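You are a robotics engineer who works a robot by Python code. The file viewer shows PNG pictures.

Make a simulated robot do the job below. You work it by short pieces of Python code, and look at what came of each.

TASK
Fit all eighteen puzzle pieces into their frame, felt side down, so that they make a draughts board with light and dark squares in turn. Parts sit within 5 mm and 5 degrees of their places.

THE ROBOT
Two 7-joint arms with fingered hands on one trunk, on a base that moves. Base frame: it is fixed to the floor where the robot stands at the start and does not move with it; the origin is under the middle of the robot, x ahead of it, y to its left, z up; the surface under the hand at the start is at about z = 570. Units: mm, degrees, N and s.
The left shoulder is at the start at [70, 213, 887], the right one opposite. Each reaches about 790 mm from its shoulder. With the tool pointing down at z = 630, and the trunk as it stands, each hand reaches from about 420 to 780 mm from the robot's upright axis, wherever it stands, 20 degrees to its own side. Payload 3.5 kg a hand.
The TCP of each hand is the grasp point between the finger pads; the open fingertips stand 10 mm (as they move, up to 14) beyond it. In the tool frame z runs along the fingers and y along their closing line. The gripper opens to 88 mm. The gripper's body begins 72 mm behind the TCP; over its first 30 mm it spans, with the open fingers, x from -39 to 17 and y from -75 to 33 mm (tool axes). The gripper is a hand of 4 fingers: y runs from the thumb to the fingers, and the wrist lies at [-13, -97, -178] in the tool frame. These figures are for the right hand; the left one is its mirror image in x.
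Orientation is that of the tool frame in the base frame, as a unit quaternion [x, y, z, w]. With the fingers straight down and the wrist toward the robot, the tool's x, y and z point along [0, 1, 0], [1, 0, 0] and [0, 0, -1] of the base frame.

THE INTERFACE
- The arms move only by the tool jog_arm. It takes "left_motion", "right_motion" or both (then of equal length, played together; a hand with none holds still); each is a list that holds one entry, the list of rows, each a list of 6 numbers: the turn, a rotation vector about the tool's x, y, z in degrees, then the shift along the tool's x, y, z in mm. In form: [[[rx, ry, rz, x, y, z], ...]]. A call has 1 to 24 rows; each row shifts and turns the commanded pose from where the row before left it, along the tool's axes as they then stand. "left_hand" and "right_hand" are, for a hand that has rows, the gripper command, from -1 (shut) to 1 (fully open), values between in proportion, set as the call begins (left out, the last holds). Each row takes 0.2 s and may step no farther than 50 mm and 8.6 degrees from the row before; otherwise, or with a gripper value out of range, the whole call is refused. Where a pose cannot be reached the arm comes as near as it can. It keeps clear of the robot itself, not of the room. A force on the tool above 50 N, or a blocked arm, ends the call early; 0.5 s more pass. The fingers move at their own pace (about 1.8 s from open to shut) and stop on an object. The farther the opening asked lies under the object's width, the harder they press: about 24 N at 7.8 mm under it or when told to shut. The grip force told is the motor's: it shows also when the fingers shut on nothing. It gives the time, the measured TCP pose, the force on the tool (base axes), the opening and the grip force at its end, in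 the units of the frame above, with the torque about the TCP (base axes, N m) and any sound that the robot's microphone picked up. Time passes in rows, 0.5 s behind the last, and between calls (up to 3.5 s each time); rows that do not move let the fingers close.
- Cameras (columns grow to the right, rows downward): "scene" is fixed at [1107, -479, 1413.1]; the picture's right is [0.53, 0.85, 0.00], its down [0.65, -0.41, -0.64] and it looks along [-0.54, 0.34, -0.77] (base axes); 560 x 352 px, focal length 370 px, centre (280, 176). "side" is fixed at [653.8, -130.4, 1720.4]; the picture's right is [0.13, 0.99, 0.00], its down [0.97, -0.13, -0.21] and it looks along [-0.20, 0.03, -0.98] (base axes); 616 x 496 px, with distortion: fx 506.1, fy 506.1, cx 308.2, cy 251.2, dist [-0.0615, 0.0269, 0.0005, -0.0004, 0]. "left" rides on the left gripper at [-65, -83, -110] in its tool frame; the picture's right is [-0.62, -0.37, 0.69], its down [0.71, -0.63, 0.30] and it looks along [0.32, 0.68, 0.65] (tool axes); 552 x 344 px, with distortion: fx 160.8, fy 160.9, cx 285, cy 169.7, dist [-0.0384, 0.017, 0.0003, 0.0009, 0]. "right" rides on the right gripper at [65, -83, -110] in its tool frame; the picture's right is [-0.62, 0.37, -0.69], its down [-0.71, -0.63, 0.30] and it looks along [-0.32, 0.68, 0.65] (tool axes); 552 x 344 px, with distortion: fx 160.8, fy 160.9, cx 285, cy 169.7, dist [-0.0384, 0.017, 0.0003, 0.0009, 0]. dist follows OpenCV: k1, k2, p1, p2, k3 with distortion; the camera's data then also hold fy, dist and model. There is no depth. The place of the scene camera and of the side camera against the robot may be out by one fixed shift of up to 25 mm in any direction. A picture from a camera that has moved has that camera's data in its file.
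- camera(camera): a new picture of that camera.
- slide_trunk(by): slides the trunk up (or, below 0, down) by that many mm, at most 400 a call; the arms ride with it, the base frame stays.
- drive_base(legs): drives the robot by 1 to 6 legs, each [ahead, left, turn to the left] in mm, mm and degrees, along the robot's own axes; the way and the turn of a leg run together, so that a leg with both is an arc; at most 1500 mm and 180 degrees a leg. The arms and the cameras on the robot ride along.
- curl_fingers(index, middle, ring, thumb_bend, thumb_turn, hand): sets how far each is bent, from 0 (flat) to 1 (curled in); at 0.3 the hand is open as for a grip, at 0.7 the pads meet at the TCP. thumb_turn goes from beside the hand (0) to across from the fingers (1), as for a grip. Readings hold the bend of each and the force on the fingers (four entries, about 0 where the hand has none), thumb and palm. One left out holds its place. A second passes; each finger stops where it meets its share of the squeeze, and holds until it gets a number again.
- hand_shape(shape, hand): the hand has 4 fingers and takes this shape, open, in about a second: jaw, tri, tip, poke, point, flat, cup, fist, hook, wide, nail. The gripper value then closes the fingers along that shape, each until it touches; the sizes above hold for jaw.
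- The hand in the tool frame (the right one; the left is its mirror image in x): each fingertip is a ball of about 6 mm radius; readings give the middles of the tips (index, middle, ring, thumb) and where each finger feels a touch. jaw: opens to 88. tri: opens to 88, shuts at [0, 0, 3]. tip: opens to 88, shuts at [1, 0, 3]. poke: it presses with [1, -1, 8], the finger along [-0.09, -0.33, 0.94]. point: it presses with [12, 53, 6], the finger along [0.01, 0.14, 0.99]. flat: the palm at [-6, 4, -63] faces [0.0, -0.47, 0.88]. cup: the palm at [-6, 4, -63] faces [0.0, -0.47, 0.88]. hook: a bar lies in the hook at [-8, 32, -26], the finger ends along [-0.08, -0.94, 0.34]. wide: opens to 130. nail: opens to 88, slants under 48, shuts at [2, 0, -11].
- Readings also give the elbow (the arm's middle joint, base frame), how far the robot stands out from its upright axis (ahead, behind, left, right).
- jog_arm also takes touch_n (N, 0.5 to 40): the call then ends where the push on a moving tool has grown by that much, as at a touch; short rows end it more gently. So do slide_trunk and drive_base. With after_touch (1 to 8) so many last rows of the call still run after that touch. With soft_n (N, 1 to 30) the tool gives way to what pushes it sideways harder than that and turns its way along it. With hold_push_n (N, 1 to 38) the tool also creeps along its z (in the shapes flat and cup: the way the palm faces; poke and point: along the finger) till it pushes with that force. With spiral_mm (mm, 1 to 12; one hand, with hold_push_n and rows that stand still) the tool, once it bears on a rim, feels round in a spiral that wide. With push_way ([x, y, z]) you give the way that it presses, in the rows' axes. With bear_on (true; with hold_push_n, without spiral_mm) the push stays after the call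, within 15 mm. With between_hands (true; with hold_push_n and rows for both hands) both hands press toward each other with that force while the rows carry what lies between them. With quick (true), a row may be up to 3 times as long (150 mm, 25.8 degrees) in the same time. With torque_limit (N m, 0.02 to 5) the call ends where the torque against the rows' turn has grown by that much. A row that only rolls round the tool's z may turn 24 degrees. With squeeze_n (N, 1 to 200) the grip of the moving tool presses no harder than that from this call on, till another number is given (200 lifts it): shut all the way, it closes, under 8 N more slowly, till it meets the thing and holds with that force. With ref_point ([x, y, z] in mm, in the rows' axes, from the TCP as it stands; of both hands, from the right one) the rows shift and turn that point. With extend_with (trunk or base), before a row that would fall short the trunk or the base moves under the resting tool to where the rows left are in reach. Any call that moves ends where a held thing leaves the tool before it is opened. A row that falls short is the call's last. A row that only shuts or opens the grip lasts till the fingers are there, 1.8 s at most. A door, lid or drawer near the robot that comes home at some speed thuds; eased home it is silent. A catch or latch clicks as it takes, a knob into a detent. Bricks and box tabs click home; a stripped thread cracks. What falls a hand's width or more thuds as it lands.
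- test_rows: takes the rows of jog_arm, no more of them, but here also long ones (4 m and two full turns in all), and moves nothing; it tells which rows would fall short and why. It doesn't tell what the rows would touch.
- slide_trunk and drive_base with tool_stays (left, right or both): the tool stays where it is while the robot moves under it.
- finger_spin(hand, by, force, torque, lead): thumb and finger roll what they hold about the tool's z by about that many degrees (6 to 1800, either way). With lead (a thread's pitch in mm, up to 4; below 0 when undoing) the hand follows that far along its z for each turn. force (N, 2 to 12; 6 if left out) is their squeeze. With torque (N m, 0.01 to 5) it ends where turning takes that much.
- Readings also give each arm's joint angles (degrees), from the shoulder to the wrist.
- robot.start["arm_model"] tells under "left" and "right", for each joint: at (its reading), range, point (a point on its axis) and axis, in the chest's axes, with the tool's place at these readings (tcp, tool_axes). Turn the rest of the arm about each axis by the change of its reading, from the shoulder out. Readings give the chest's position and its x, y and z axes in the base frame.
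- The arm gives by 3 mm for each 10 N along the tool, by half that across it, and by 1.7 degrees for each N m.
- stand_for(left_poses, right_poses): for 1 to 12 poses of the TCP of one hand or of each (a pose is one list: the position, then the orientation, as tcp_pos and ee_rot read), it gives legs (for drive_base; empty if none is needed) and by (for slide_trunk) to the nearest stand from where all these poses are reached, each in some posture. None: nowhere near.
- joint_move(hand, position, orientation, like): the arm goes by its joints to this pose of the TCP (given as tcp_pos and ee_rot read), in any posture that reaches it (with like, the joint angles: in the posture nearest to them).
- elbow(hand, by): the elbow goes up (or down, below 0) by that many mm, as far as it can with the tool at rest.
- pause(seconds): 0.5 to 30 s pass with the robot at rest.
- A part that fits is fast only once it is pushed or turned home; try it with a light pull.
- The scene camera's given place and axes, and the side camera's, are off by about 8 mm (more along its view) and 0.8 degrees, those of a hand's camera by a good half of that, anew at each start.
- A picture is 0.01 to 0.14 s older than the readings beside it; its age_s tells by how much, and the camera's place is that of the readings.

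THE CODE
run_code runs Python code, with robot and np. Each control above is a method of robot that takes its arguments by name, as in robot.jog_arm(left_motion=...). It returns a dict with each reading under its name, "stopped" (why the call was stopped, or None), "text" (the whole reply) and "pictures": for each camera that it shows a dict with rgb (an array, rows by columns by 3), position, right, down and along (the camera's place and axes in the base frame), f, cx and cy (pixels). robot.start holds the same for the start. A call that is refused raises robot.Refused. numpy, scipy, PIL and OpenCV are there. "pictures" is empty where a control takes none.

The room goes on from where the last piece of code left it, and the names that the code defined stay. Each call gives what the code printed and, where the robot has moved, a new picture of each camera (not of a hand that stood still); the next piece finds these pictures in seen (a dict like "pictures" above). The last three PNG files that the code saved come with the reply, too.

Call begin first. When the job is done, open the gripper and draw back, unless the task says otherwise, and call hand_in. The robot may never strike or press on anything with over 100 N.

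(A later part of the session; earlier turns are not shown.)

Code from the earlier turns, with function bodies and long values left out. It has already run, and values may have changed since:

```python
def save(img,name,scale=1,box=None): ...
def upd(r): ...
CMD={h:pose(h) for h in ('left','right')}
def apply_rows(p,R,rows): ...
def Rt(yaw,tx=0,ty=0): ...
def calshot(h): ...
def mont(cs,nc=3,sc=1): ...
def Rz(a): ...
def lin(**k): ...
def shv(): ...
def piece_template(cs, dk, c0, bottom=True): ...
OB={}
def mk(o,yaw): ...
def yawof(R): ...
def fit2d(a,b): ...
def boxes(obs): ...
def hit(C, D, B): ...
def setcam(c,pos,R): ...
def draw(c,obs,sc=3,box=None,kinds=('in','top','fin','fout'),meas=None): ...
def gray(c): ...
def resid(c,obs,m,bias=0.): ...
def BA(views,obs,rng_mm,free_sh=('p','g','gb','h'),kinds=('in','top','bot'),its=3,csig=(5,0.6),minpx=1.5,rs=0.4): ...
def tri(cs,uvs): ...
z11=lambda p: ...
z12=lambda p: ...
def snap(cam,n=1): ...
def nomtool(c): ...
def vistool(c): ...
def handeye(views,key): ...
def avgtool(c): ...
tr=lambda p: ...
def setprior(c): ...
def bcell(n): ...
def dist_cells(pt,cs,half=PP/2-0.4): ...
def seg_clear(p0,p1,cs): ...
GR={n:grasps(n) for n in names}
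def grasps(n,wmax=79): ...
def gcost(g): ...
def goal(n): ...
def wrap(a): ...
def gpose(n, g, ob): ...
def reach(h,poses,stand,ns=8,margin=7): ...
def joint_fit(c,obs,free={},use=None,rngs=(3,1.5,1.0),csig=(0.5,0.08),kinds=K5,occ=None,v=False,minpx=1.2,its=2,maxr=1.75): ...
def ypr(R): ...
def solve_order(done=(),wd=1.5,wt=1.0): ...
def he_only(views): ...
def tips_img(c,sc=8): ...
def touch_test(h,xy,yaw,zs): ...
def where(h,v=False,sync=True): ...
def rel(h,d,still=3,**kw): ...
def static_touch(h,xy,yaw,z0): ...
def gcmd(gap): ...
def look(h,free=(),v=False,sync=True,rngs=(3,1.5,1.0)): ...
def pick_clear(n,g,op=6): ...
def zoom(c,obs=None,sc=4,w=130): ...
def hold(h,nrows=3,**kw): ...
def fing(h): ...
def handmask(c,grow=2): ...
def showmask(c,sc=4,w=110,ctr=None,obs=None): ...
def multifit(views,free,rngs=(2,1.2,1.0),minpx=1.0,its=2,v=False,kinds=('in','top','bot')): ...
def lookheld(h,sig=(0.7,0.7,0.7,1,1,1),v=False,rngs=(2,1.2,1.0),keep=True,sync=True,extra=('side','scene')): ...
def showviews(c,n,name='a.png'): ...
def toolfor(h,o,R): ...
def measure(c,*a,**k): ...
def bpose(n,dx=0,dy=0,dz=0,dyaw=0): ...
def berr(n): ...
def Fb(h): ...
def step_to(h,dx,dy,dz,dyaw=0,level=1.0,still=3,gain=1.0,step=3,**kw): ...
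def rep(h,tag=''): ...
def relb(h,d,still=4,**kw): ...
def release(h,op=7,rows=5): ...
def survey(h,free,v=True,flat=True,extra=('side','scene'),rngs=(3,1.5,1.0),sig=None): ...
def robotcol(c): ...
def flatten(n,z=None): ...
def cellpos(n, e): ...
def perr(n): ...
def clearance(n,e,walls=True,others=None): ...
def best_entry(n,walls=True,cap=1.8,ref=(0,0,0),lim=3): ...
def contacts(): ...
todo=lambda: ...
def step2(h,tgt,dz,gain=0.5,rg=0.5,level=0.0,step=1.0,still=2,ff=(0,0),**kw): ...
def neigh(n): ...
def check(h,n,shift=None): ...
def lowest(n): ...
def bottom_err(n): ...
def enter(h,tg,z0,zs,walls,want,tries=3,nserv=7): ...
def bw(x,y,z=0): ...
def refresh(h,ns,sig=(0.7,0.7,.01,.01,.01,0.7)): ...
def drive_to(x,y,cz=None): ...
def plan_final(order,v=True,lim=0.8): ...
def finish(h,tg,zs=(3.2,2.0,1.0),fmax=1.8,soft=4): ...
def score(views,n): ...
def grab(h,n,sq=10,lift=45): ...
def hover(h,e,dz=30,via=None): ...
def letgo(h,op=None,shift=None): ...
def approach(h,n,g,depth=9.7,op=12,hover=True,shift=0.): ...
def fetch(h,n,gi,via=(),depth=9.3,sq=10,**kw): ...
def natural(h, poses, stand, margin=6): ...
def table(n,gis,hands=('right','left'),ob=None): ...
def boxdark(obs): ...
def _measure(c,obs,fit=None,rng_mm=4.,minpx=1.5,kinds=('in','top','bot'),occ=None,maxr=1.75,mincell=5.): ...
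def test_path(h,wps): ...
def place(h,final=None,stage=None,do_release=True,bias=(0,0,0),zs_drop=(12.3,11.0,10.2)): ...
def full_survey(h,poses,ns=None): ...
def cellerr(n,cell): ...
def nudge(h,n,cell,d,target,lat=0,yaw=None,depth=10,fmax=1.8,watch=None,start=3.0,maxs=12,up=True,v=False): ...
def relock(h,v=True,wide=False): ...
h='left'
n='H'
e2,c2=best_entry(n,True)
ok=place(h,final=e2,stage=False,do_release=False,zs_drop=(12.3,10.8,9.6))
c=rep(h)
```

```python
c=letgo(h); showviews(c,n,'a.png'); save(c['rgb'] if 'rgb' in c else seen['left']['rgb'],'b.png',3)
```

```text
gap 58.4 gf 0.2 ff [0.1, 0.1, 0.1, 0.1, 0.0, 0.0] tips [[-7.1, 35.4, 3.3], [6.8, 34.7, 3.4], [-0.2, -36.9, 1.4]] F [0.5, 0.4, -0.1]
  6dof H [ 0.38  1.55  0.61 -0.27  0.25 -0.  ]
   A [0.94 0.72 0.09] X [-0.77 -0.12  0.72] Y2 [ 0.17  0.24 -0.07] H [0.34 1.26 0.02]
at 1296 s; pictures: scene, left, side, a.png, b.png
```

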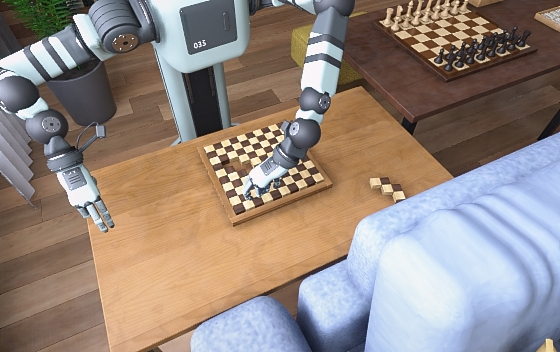

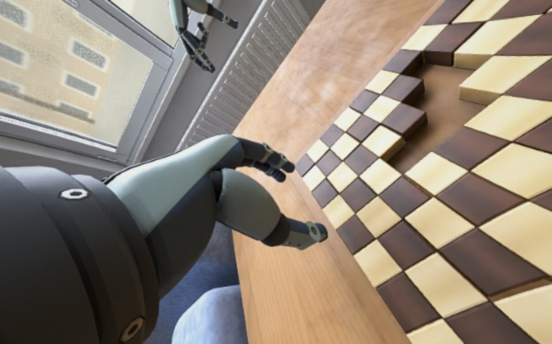

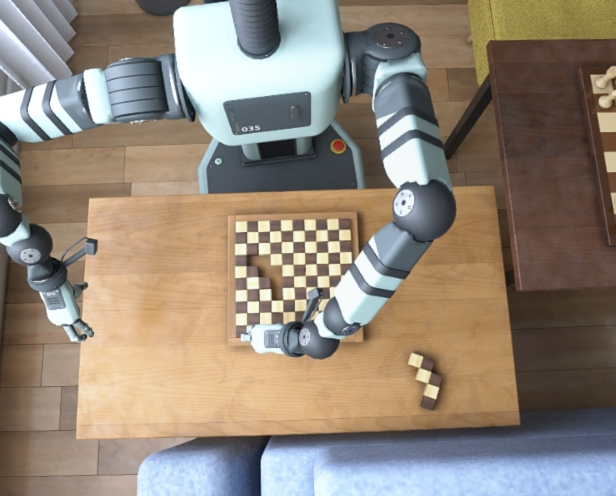

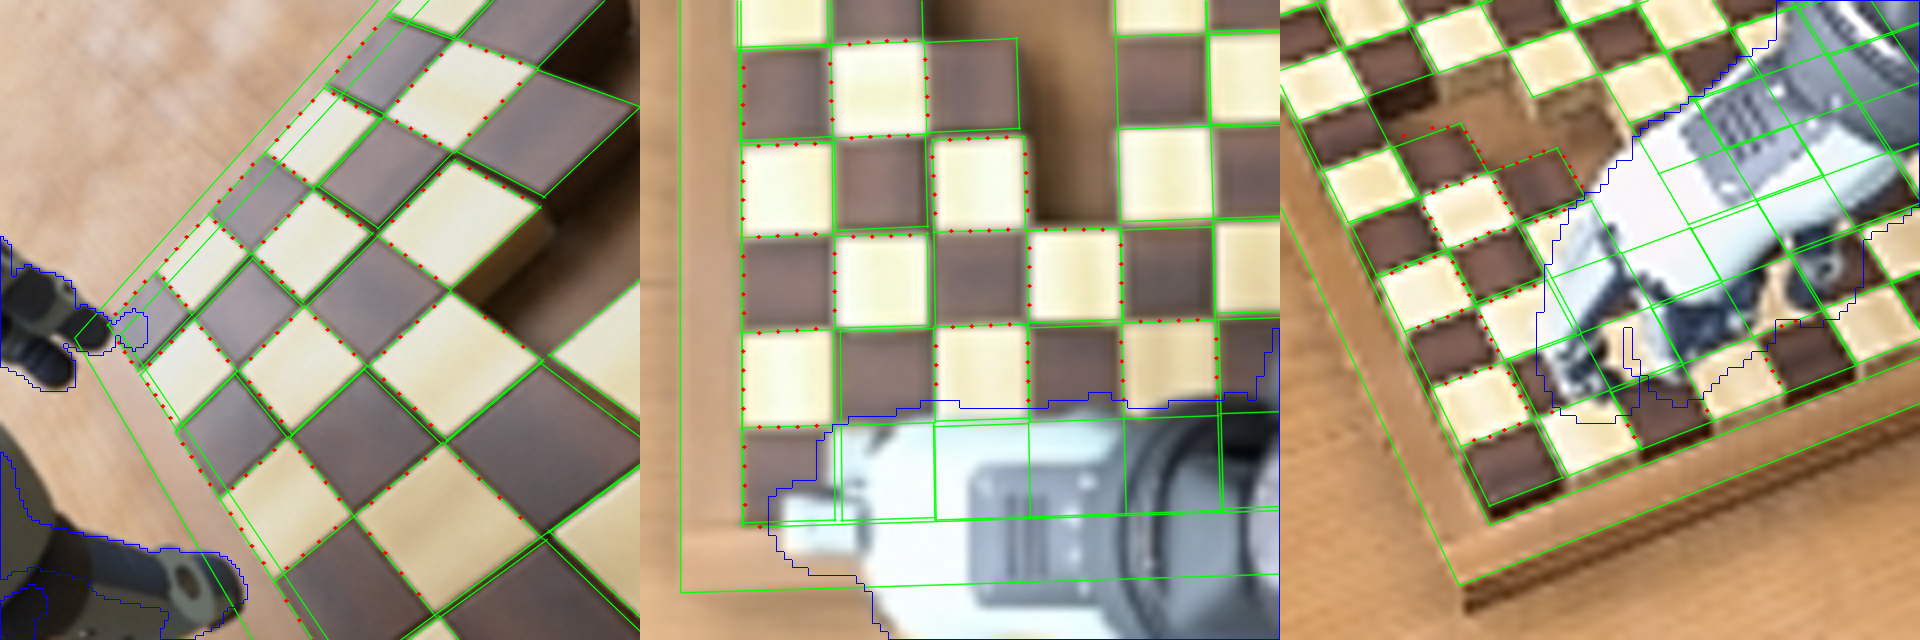

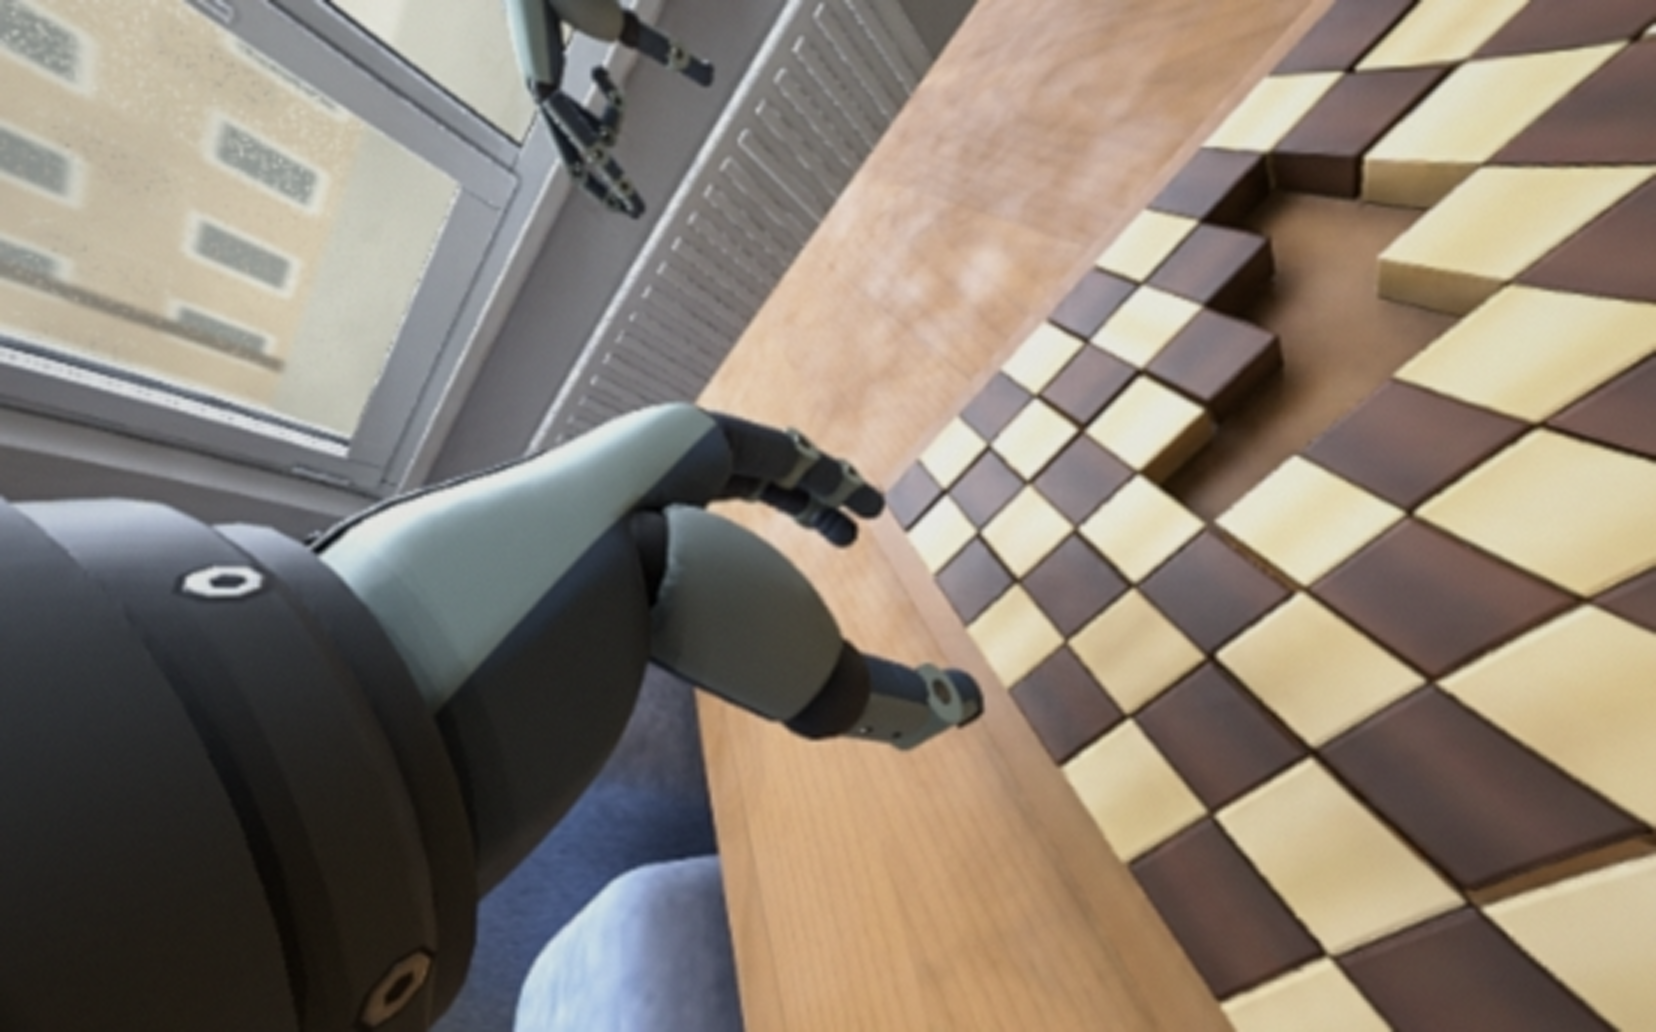

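```python
upd(robot.hand_shape(shape='poke',hand=h)); hold(h,3)
c=nudge(h,'H',(6,2),(0,-1),-0.4,lat=0,yaw=-96,watch=['H','Y2','X','A','S'],up=False,fmax=1.0)
c=nudge(h,'X',(5,2),(1,0),0.6,lat=-2,watch=['H','Y2','X','S','Y3'],fmax=1.0)
print(best_entry('M',True))
showviews(c,'X','a.png')
```

```text
H (6, 2) from 1.36 1.38/0.1 0.98/0.1 0.84/0.1 0.03/0.2 -0.59/0.2 
  after H [0.11 0.27 1.46] Y2 [0.25 0.3  0.15] X [-0.84 -0.17  0.67] A [0.96 0.77 0.05] S [-0.52  0.39  0.04]
X (5, 2) from -1.10 -1.02/0.1 -0.70/0.1 -0.45/0.0 -0.34/0.0 -0.27/0.1 0.09/0.1 0.95/0.7 
  after H [0.71 0.49 0.24] Y2 [0.58 0.31 0.3 ] X [ 1.38 -0.43 -0.14] S [-0.55  0.35  0.13] Y3 [-0.4  -0.76  0.08]
(array([0.3 , 0.29, 0.13]), np.float64(0.9010908142394513))
at 1342 s; pictures: scene, left, side, a.png
```

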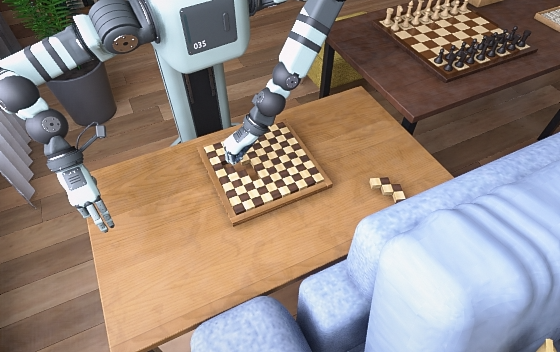

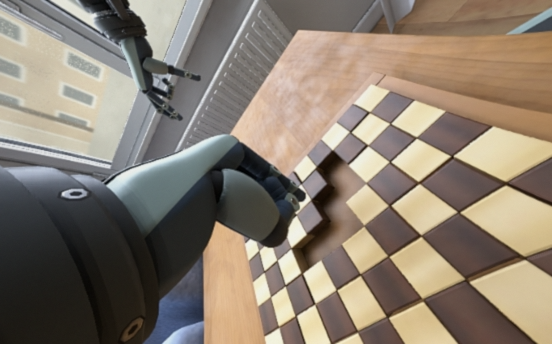

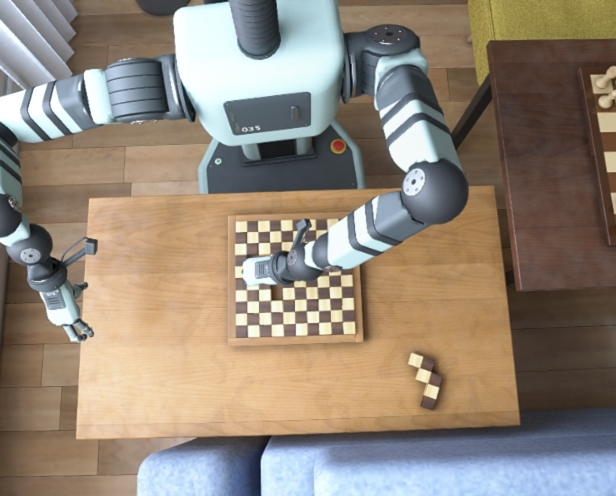

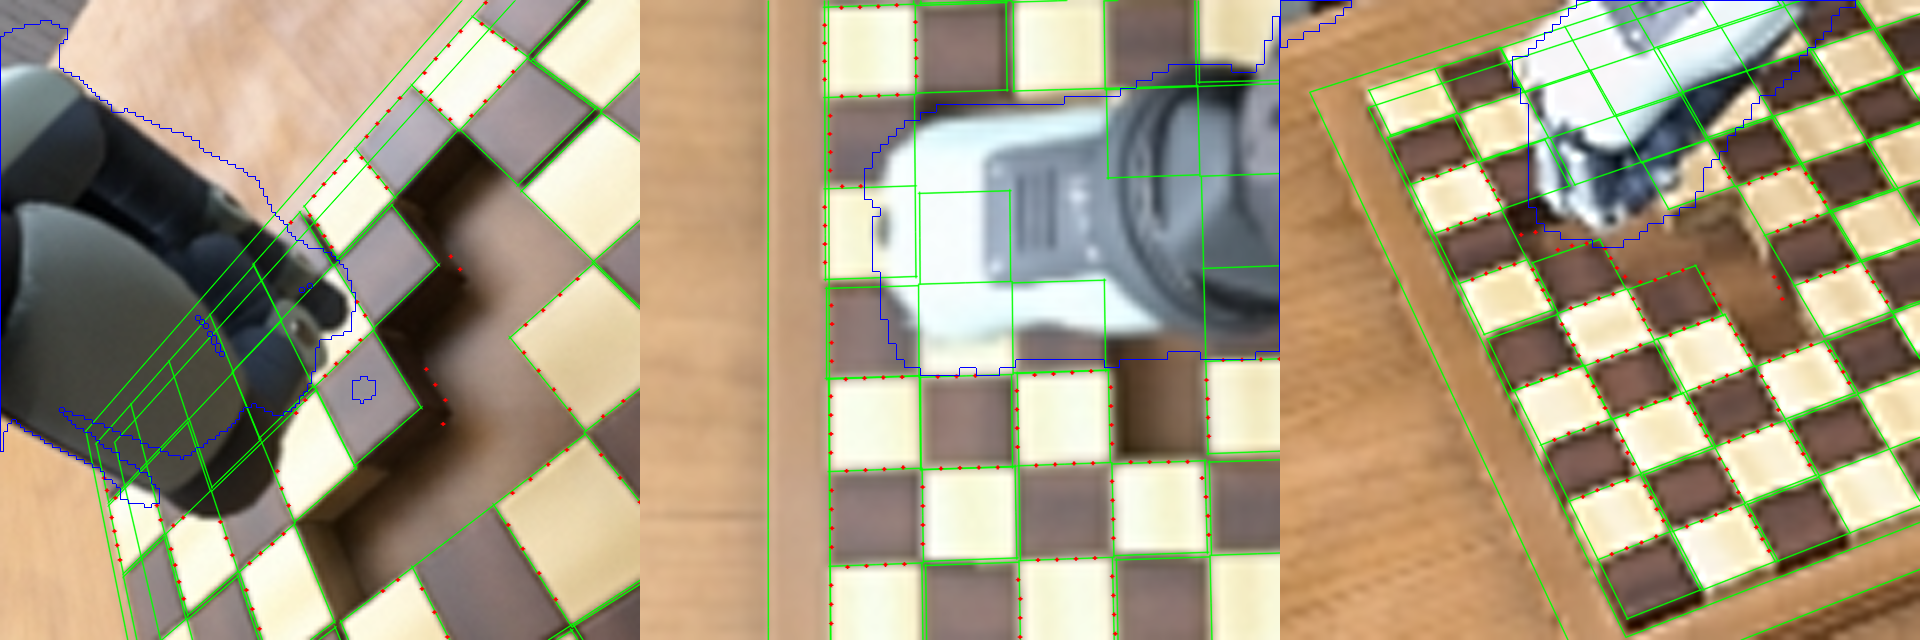

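```python
c=nudge(h,'S',(5,4),(0,1),0.95,lat=-6,yaw=-96,watch=['H','X','S','F','K'],fmax=1.0)
vs=full_survey(h,[([500,-200,655],-96),([480,-180,660],-60),([490,-200,655],-20),([520,-210,655],-6)],ns=['X','H','S','Y3','W','F','K','Y2'])
print(best_entry('M',True))
print(GR['M'][4])
```

```text
S (5, 4) from 0.25 0.24/0.0 0.20/0.0 0.39/0.3 1.36/0.0 
  after H [0.72 0.47 0.26] X [ 1.31 -0.13 -0.1 ] S [-0.35  1.51 -0.06] F [-0.41  0.89 -0.04] K [-0.35  0.92  0.11]
X [ 1.46 -0.36  0.01] H [0.66 0.48 0.17] S [-0.33  1.66  0.1 ] Y3 [-0.42 -0.78  0.27] W [-0.06  0.36 -0.12] F [-0.37  0.99  0.02] K [-0.38  0.88  0.16] Y2 [0.54 0.19 0.05]
(array([0.34, 0.92, 0.18]), np.float64(1.143543675933208))
{'ui': 0, 'c': array([ 13., -39.]), 'w': np.float64(77.2), 'blk': frozenset({'A', 'S', 'H'}), 'lat': np.float64(-17.333333333333336), 'lon': np.float64(-21.666666666666664), 'tips': [(array([-32., -39.]), array([-1., -0.])), (array([ 58.  , -46.75]), array([1., 0.])), (array([ 58.  , -31.25]), array([1., 0.]))], 'mar': 5, 'rp': array([False, False, False, False,  True,  True,  True, False]), 'rl': array([ True,  True,  True,  True,  True,  True,  True,  True]), 'py': np.float64(-26.584285087177932), 'ly': np.float64(-5.655154202187589), 'rc': np.float64(0.0)}
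at 1372 s; pictures: scene, left, side
```

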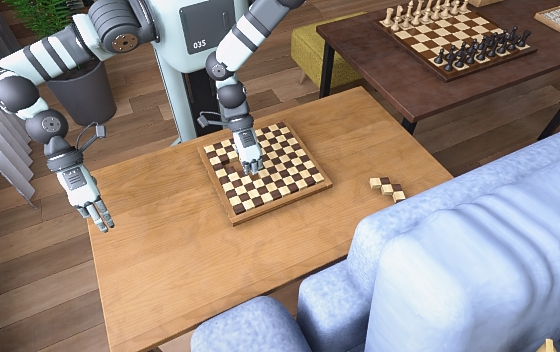

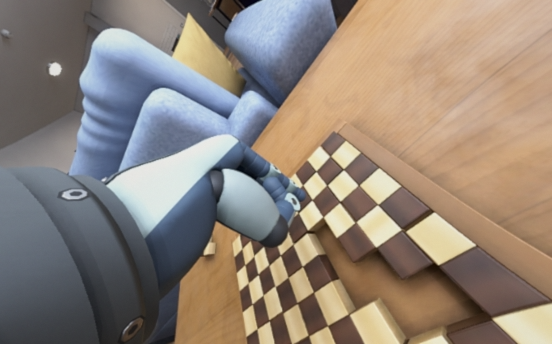

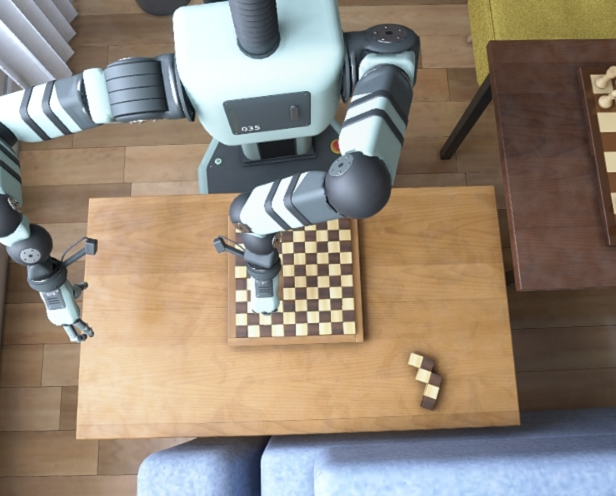

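```python
rel(h,[0,0,25],still=0)
upd(robot.hand_shape(shape='tri',hand=h))
n='M'
c=fetch(h,n,4,via=[([580,-60,690],-15),([680,70,680],-27)],depth=9.0)
showviews(c,n,'a.png')
```

```text
clear (99, None)
above err [ 0.52 -0.26  0.48] 0.45 gap 82.6
at err [-0.38  0.05  0.19] [-0.1  -0.11 -0.08] [0.1, 0.0, 0.1, 0.0, 0.0, 0.0]
  gap 73.9 gf 9.7 ff [6.0, 4.7, 0.0, 0.1, 10.8, 0.1] tips [[-6.1, 44.2, 4.4], [6.8, 41.9, 2.6], [-1.2, -43.6, 1.7]] F [0.6, 0.1, 0.3]
  relock [52.5 52.5 52.5 52.5 52.5 52.5] d(tool) [ 0.08 -0.65  0.44  0.97  3.44  0.56] in hand [-17.15 -21.93   2.08] tilt [-0.75  3.52]
  gap 73.9 gf 9.5 ff [4.7, 5.1, 0.0, 0.1, 10.0, 0.1] tips [[-5.8, 43.6, 3.9], [6.8, 41.9, 2.6], [-1.1, -42.5, 1.9]] F [-0.3, -0.3, -0.1]
[104.4, 32.1, 34.6, 65.8, 11.4, -16.3, -62.9]
at 1392 s; pictures: scene, left, side, a.png
```

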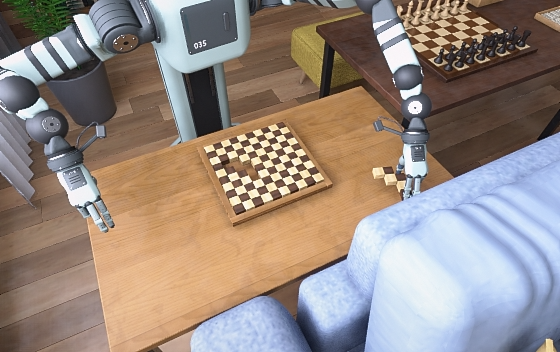

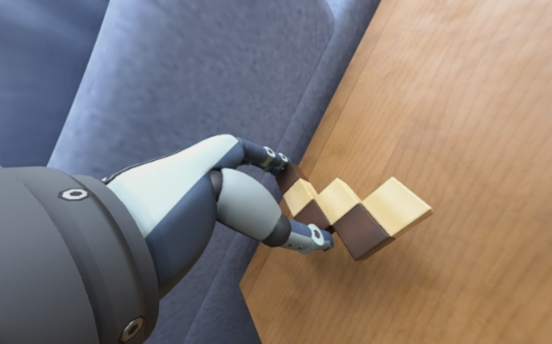

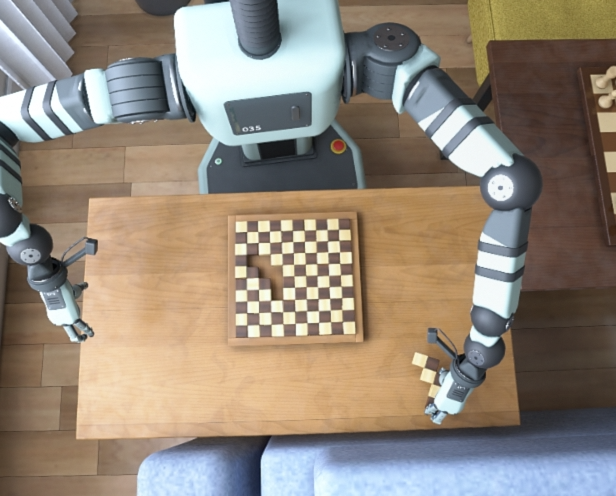

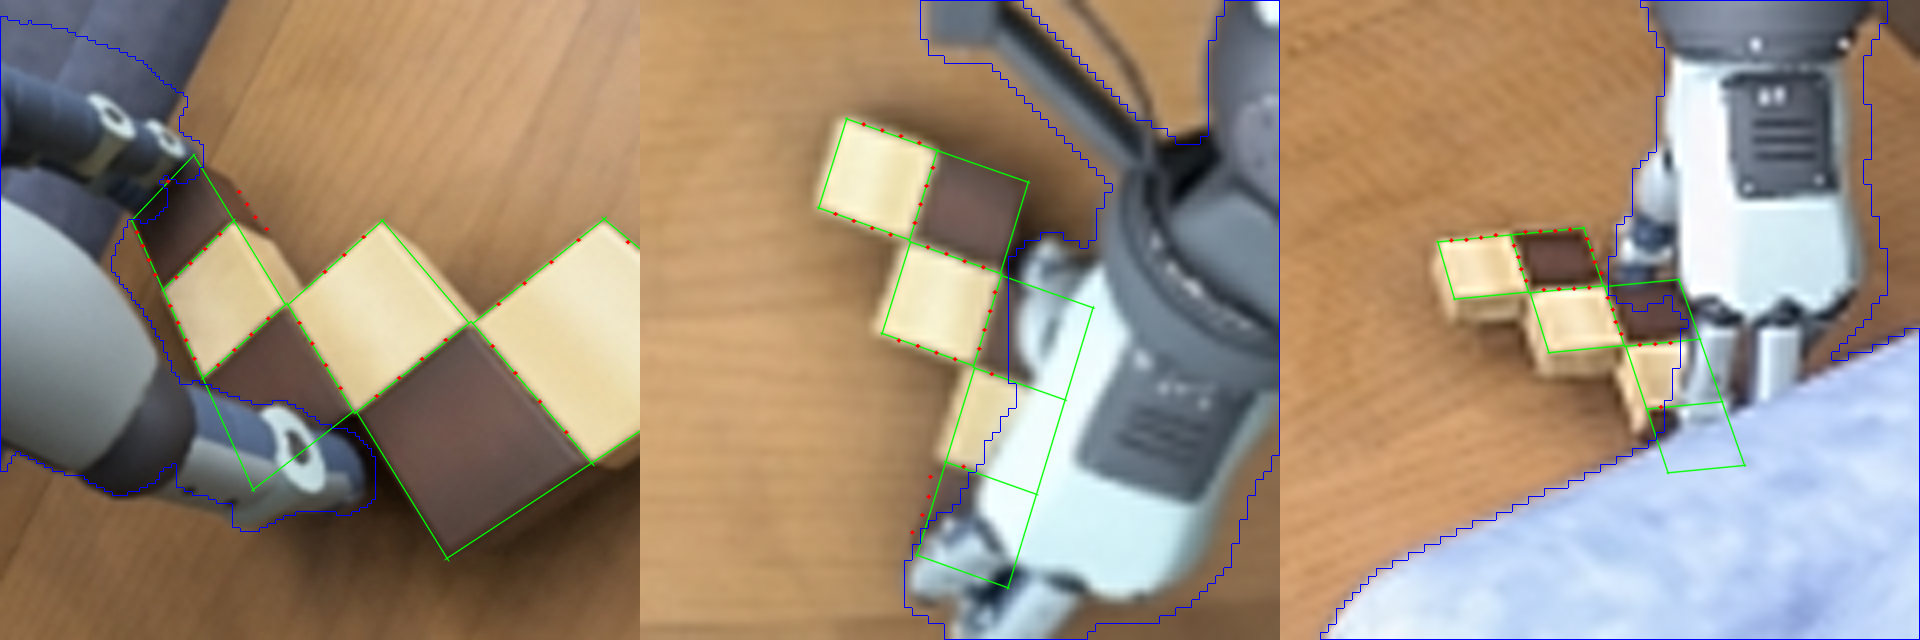

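```python
print(CMD[h][0],OB[n]['o'])
hold(h,5); c=relock(h)
hold(h,8); c=relock(h); fing(h)
```

```text
[754.58 122.02 632.96] [727.29 116.54 593.8 ]
  relock [47.8 47.8 47.7 47.8 47.7 47.8] d(tool) [ 0.16  0.66  0.66 -0.44  0.01 -0.24] in hand [-16.99 -21.28   2.75] tilt [-0.65  3.54]
  relock [47.9 47.9 47.9 47.9 47.9 47.9] d(tool) [-0.    0.    0.01  0.02  0.01 -0.  ] in hand [-16.99 -21.27   2.75] tilt [-0.64  3.56]
  gap 73.9 gf 9.6 ff [4.4, 5.3, 0.0, 0.0, 9.8, 0.0] tips [[-5.8, 43.6, 3.9], [6.8, 41.9, 2.6], [0.0, -42.1, 2.3]] F [0.1, -0.2, -0.6]
at 1399 s; pictures: scene, side
```

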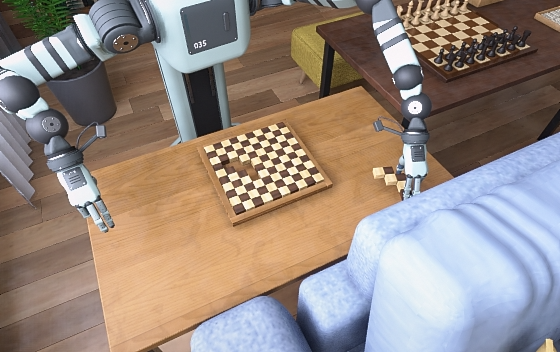

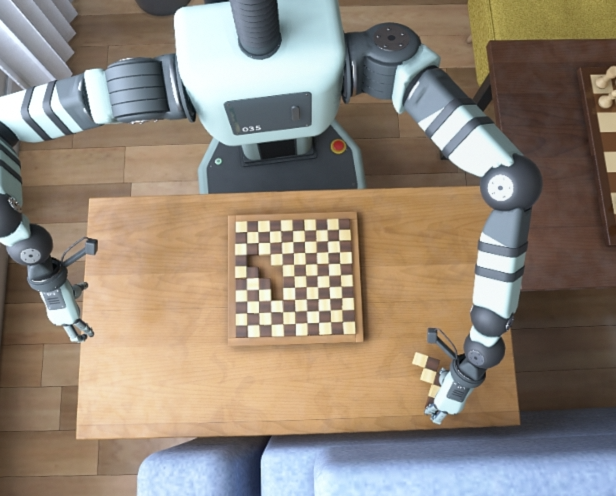

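```python
e2,c2=best_entry(n,True); print(e2,c2)
c=hover(h,e2,26,via=[([720,90,665],-25),([580,-80,665],-12)])
c=relock(h); rep(h)
showviews(c,n,'a.png')
```

```text
[0.34 0.92 0.18] 1.143543675933208
  relock [37.2 37.2 37.2 37.6 37.2 37.2] d(tool) [-0.3   0.01 -0.41  0.92  0.33 -0.16] in hand [-17.29 -21.26   2.34] tilt [0.5  0.42]
[115.2, -12.1, 58.9, 123.0, 67.5, 29.8, 40.4]
hover e [ 0.07  0.52 25.8  -0.2  -0.08  0.22] dh [ 0.25  0.06 -0.11 -0.43 -0.17  0.03] F [-0.8  0.5 -0.7] [3.2 5.6 8.9]
  relock [39. 39. 39. 39. 39. 39.] d(tool) [ 0.07  0.03 -0.05 -0.42 -0.86 -0.14] in hand [-17.14 -20.98   2.41] tilt [-0.4  -1.09]
 e [ 0.16  0.65 25.88 -1.09 -0.53  0.38] dh [ 0.04  0.01 -0.02 -0.05 -0.02  0.02] F [-0.8  0.5 -0.7] [3.2 5.6 8.9]
at 1414 s; pictures: scene, left, side, a.png
```

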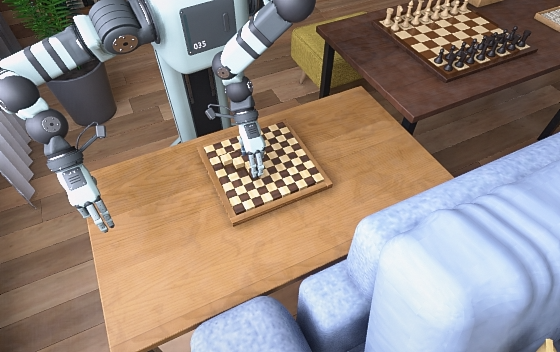

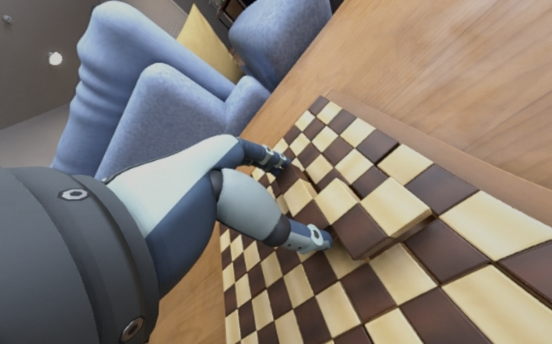

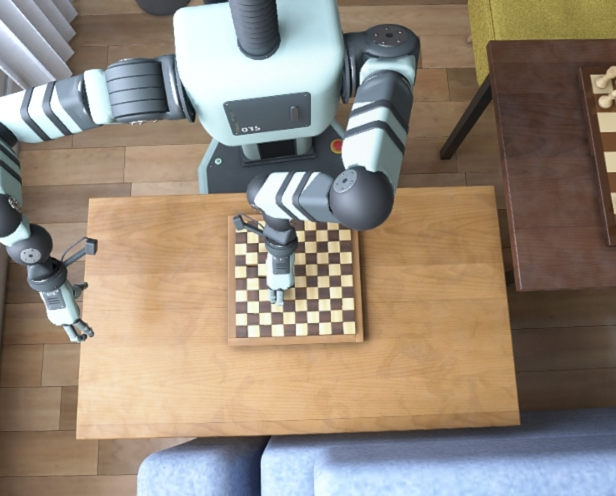

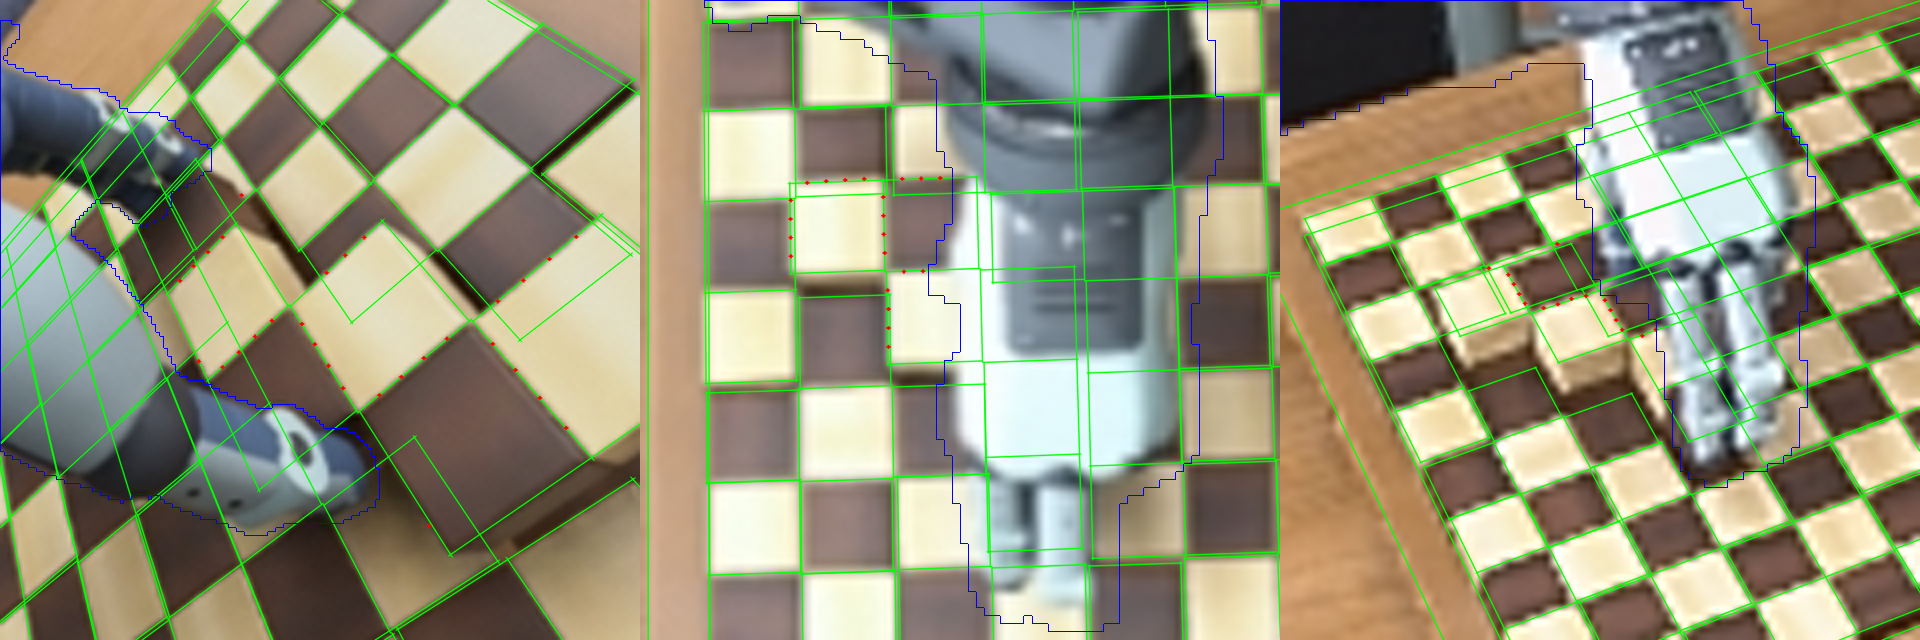

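```python
step2(h,e2,20.8,gain=1,rg=1,level=0.8,step=3); relock(h); rep(h)
ok=enter(h,e2,19.5,(16.8,14.8),True,0.7)
print(ok)
if ok: c=finish(h,e2,zs=(12.3,10.8,9.8),soft=None)
c=rep(h); showviews(c,n,'a.png')
```

```text
relock [38.4 38.4 38.  38.4 38.1 38.1] d(tool) [-0.84  0.06  0.36 -0.18  1.76 -0.06] in hand [-17.96 -20.89   2.79] tilt [-0.34  0.94]
 e [ 0.39  1.06 20.35  0.94 -0.2   0.09] dh [-0.02  0.62  0.   -0.02  0.05 -0.36] F [ 0.8 -0.3 -1. ] [3.3 5.5 9. ]
  clearance now 0.98
 down16.8 e [ 0.86  1.44 16.29  0.03  0.19  0.11] dh [ 0.08  0.53  0.27 -0.9   0.41 -0.01] F [ 0.7 -0.9 -0.3] [3.4 5.4 9. ]
 down14.8 e [ 0.78  1.27 15.31 -0.27  0.05  0.1 ] dh [-0.01  0.01  0.06 -0.29 -0.08  0.  ] F [ 0.7  0.4 -0.3] [3.2 5.3 9. ]
True
12.3 e [-0.27  1.31 10.63  0.59 -0.06  0.05] dh [-0.12 -0.32 -0.56  0.83 -0.18 -0.04] F [ 0.4 -0.1 -0.5] [3.6 5.5 9.2]
10.8 e [ 0.45  0.58 11.21  0.65  0.28 -0.  ] dh [-0.16 -0.07  0.25  0.1   0.32 -0.07] F [ 0.3 -0.1 -0.7] [3.5 5.4 9.2]
9.8 e [-0.34  0.87  9.36  0.55 -0.12 -0.04] dh [ 0.29  0.01 -0.3  -0.13 -0.39 -0.01] F [ 0.1 -0.1 -0.6] [3.8 5.4 9.3]
fine e [ 0.57 -0.01  9.45  1.16  0.02  0.46] dh [ 0.01 -0.16 -0.26  0.64  0.04  0.48] F [0.9 0.5 0.4] [3.8 5.1 9. ]
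fine e [-0.3   1.7   9.79  1.45  0.06 -0.37] dh [-0.33  0.47  0.07  0.25  0.1  -0.84] F [ 0.4  0.  -0.7] [3.7 5.3 9.2]
fine e [ 0.9   0.4  10.03  1.28  0.12  0.71] dh [ 0.22 -0.71 -0.06 -0.16  0.02  1.08] F [-0.4  0.1  0.4] [3.8 5.  8.9]
fine e [ 0.62  0.75 10.21  1.39  0.29  0.27] dh [-0.19  0.34  0.21  0.12  0.15 -0.43] F [ 0.3  0.6 -1. ] [3.8 5.2 9.1]
 e [ 0.4   1.25  9.94  1.96  0.13 -0.59] dh [-0.2   0.5  -0.27  0.55 -0.2  -0.87] F [ 0.3  0.6 -1. ] [3.8 5.2 9.1]
at 1439 s; pictures: scene, left, side, a.png
```

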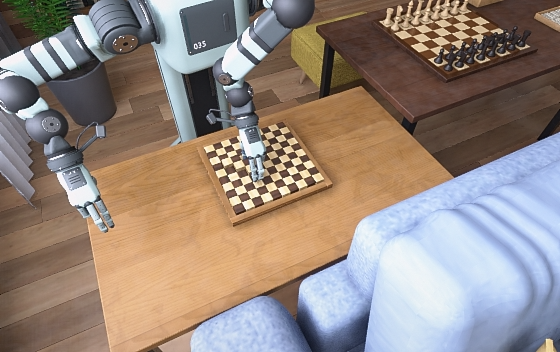

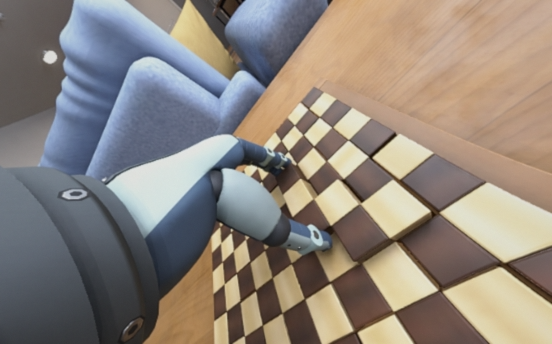

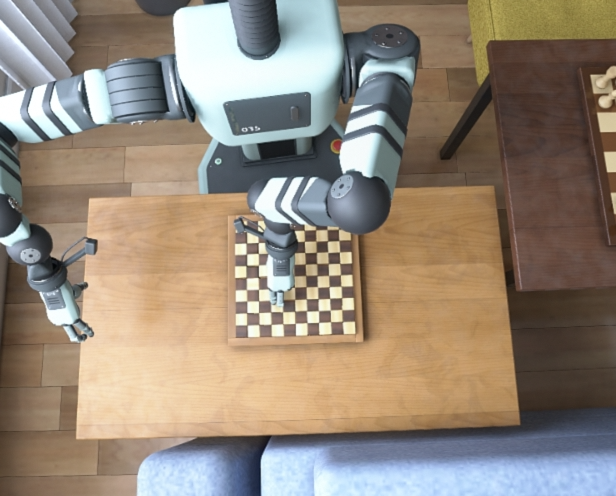

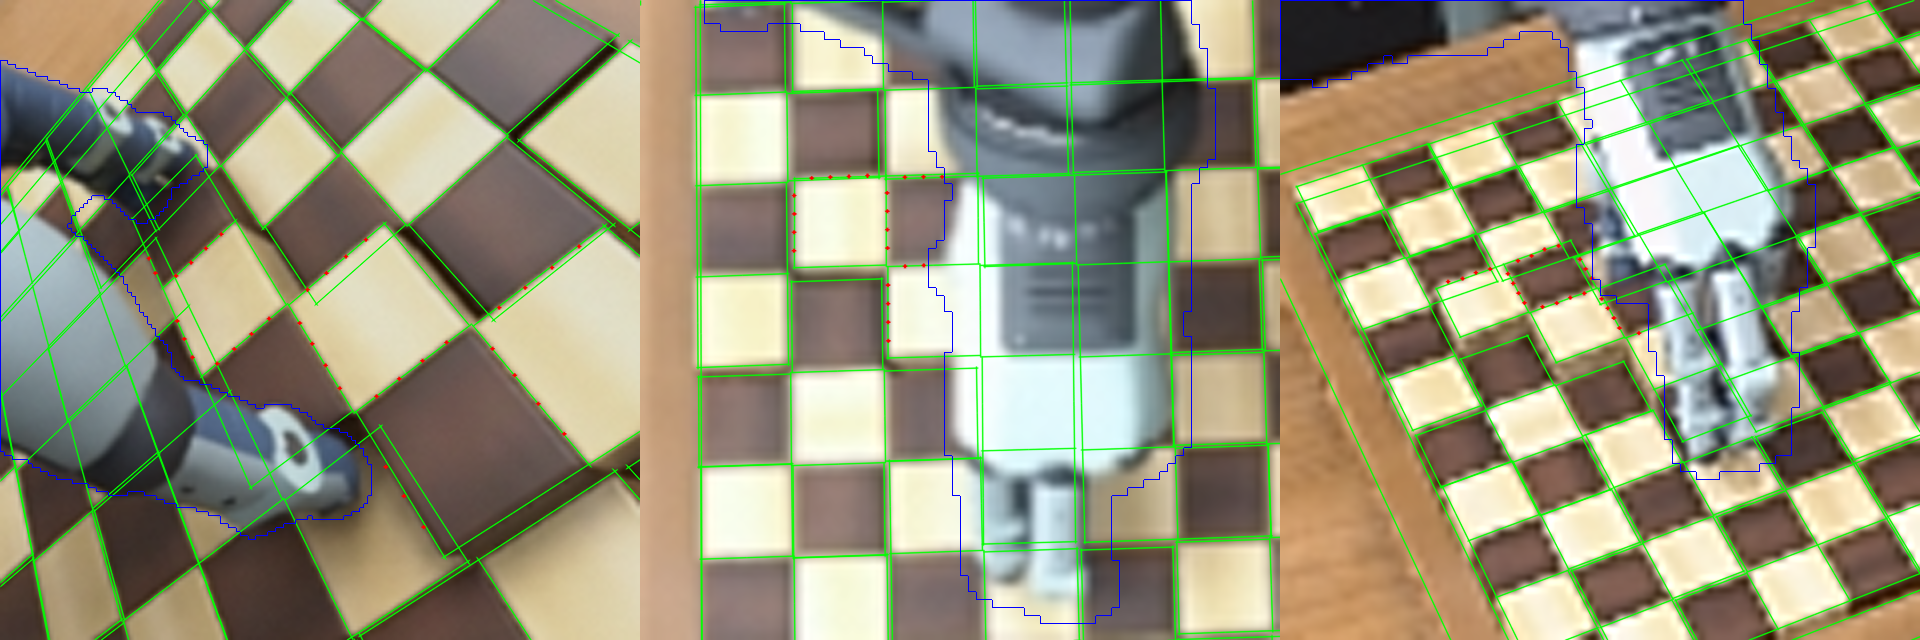

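```python
c=letgo(h,op=9); showviews(c,n,'a.png'); save(snap(h)['rgb'],'b.png',3)
```

```text
gap 84.4 gf 0.0 ff [0.0, 0.0, 0.0, 0.1, 0.0, 0.0] tips [[-6.5, 48.6, 2.6], [8.1, 47.9, 3.7], [0.2, -50.7, 0.8]] F [0.1, -1.1, 0.3]
  6dof M [1.28 1.38 0.15 0.88 0.63 0.89]
   W [-0.15  0.57 -0.34] S [-0.29  1.68  0.18] Y3 [-0.43 -0.7   0.25] X [ 1.42 -0.16 -0.04] H [0.74 0.5  0.31] M [1.3  1.4  0.84]
at 1450 s; pictures: scene, left, side, a.png, b.png
```

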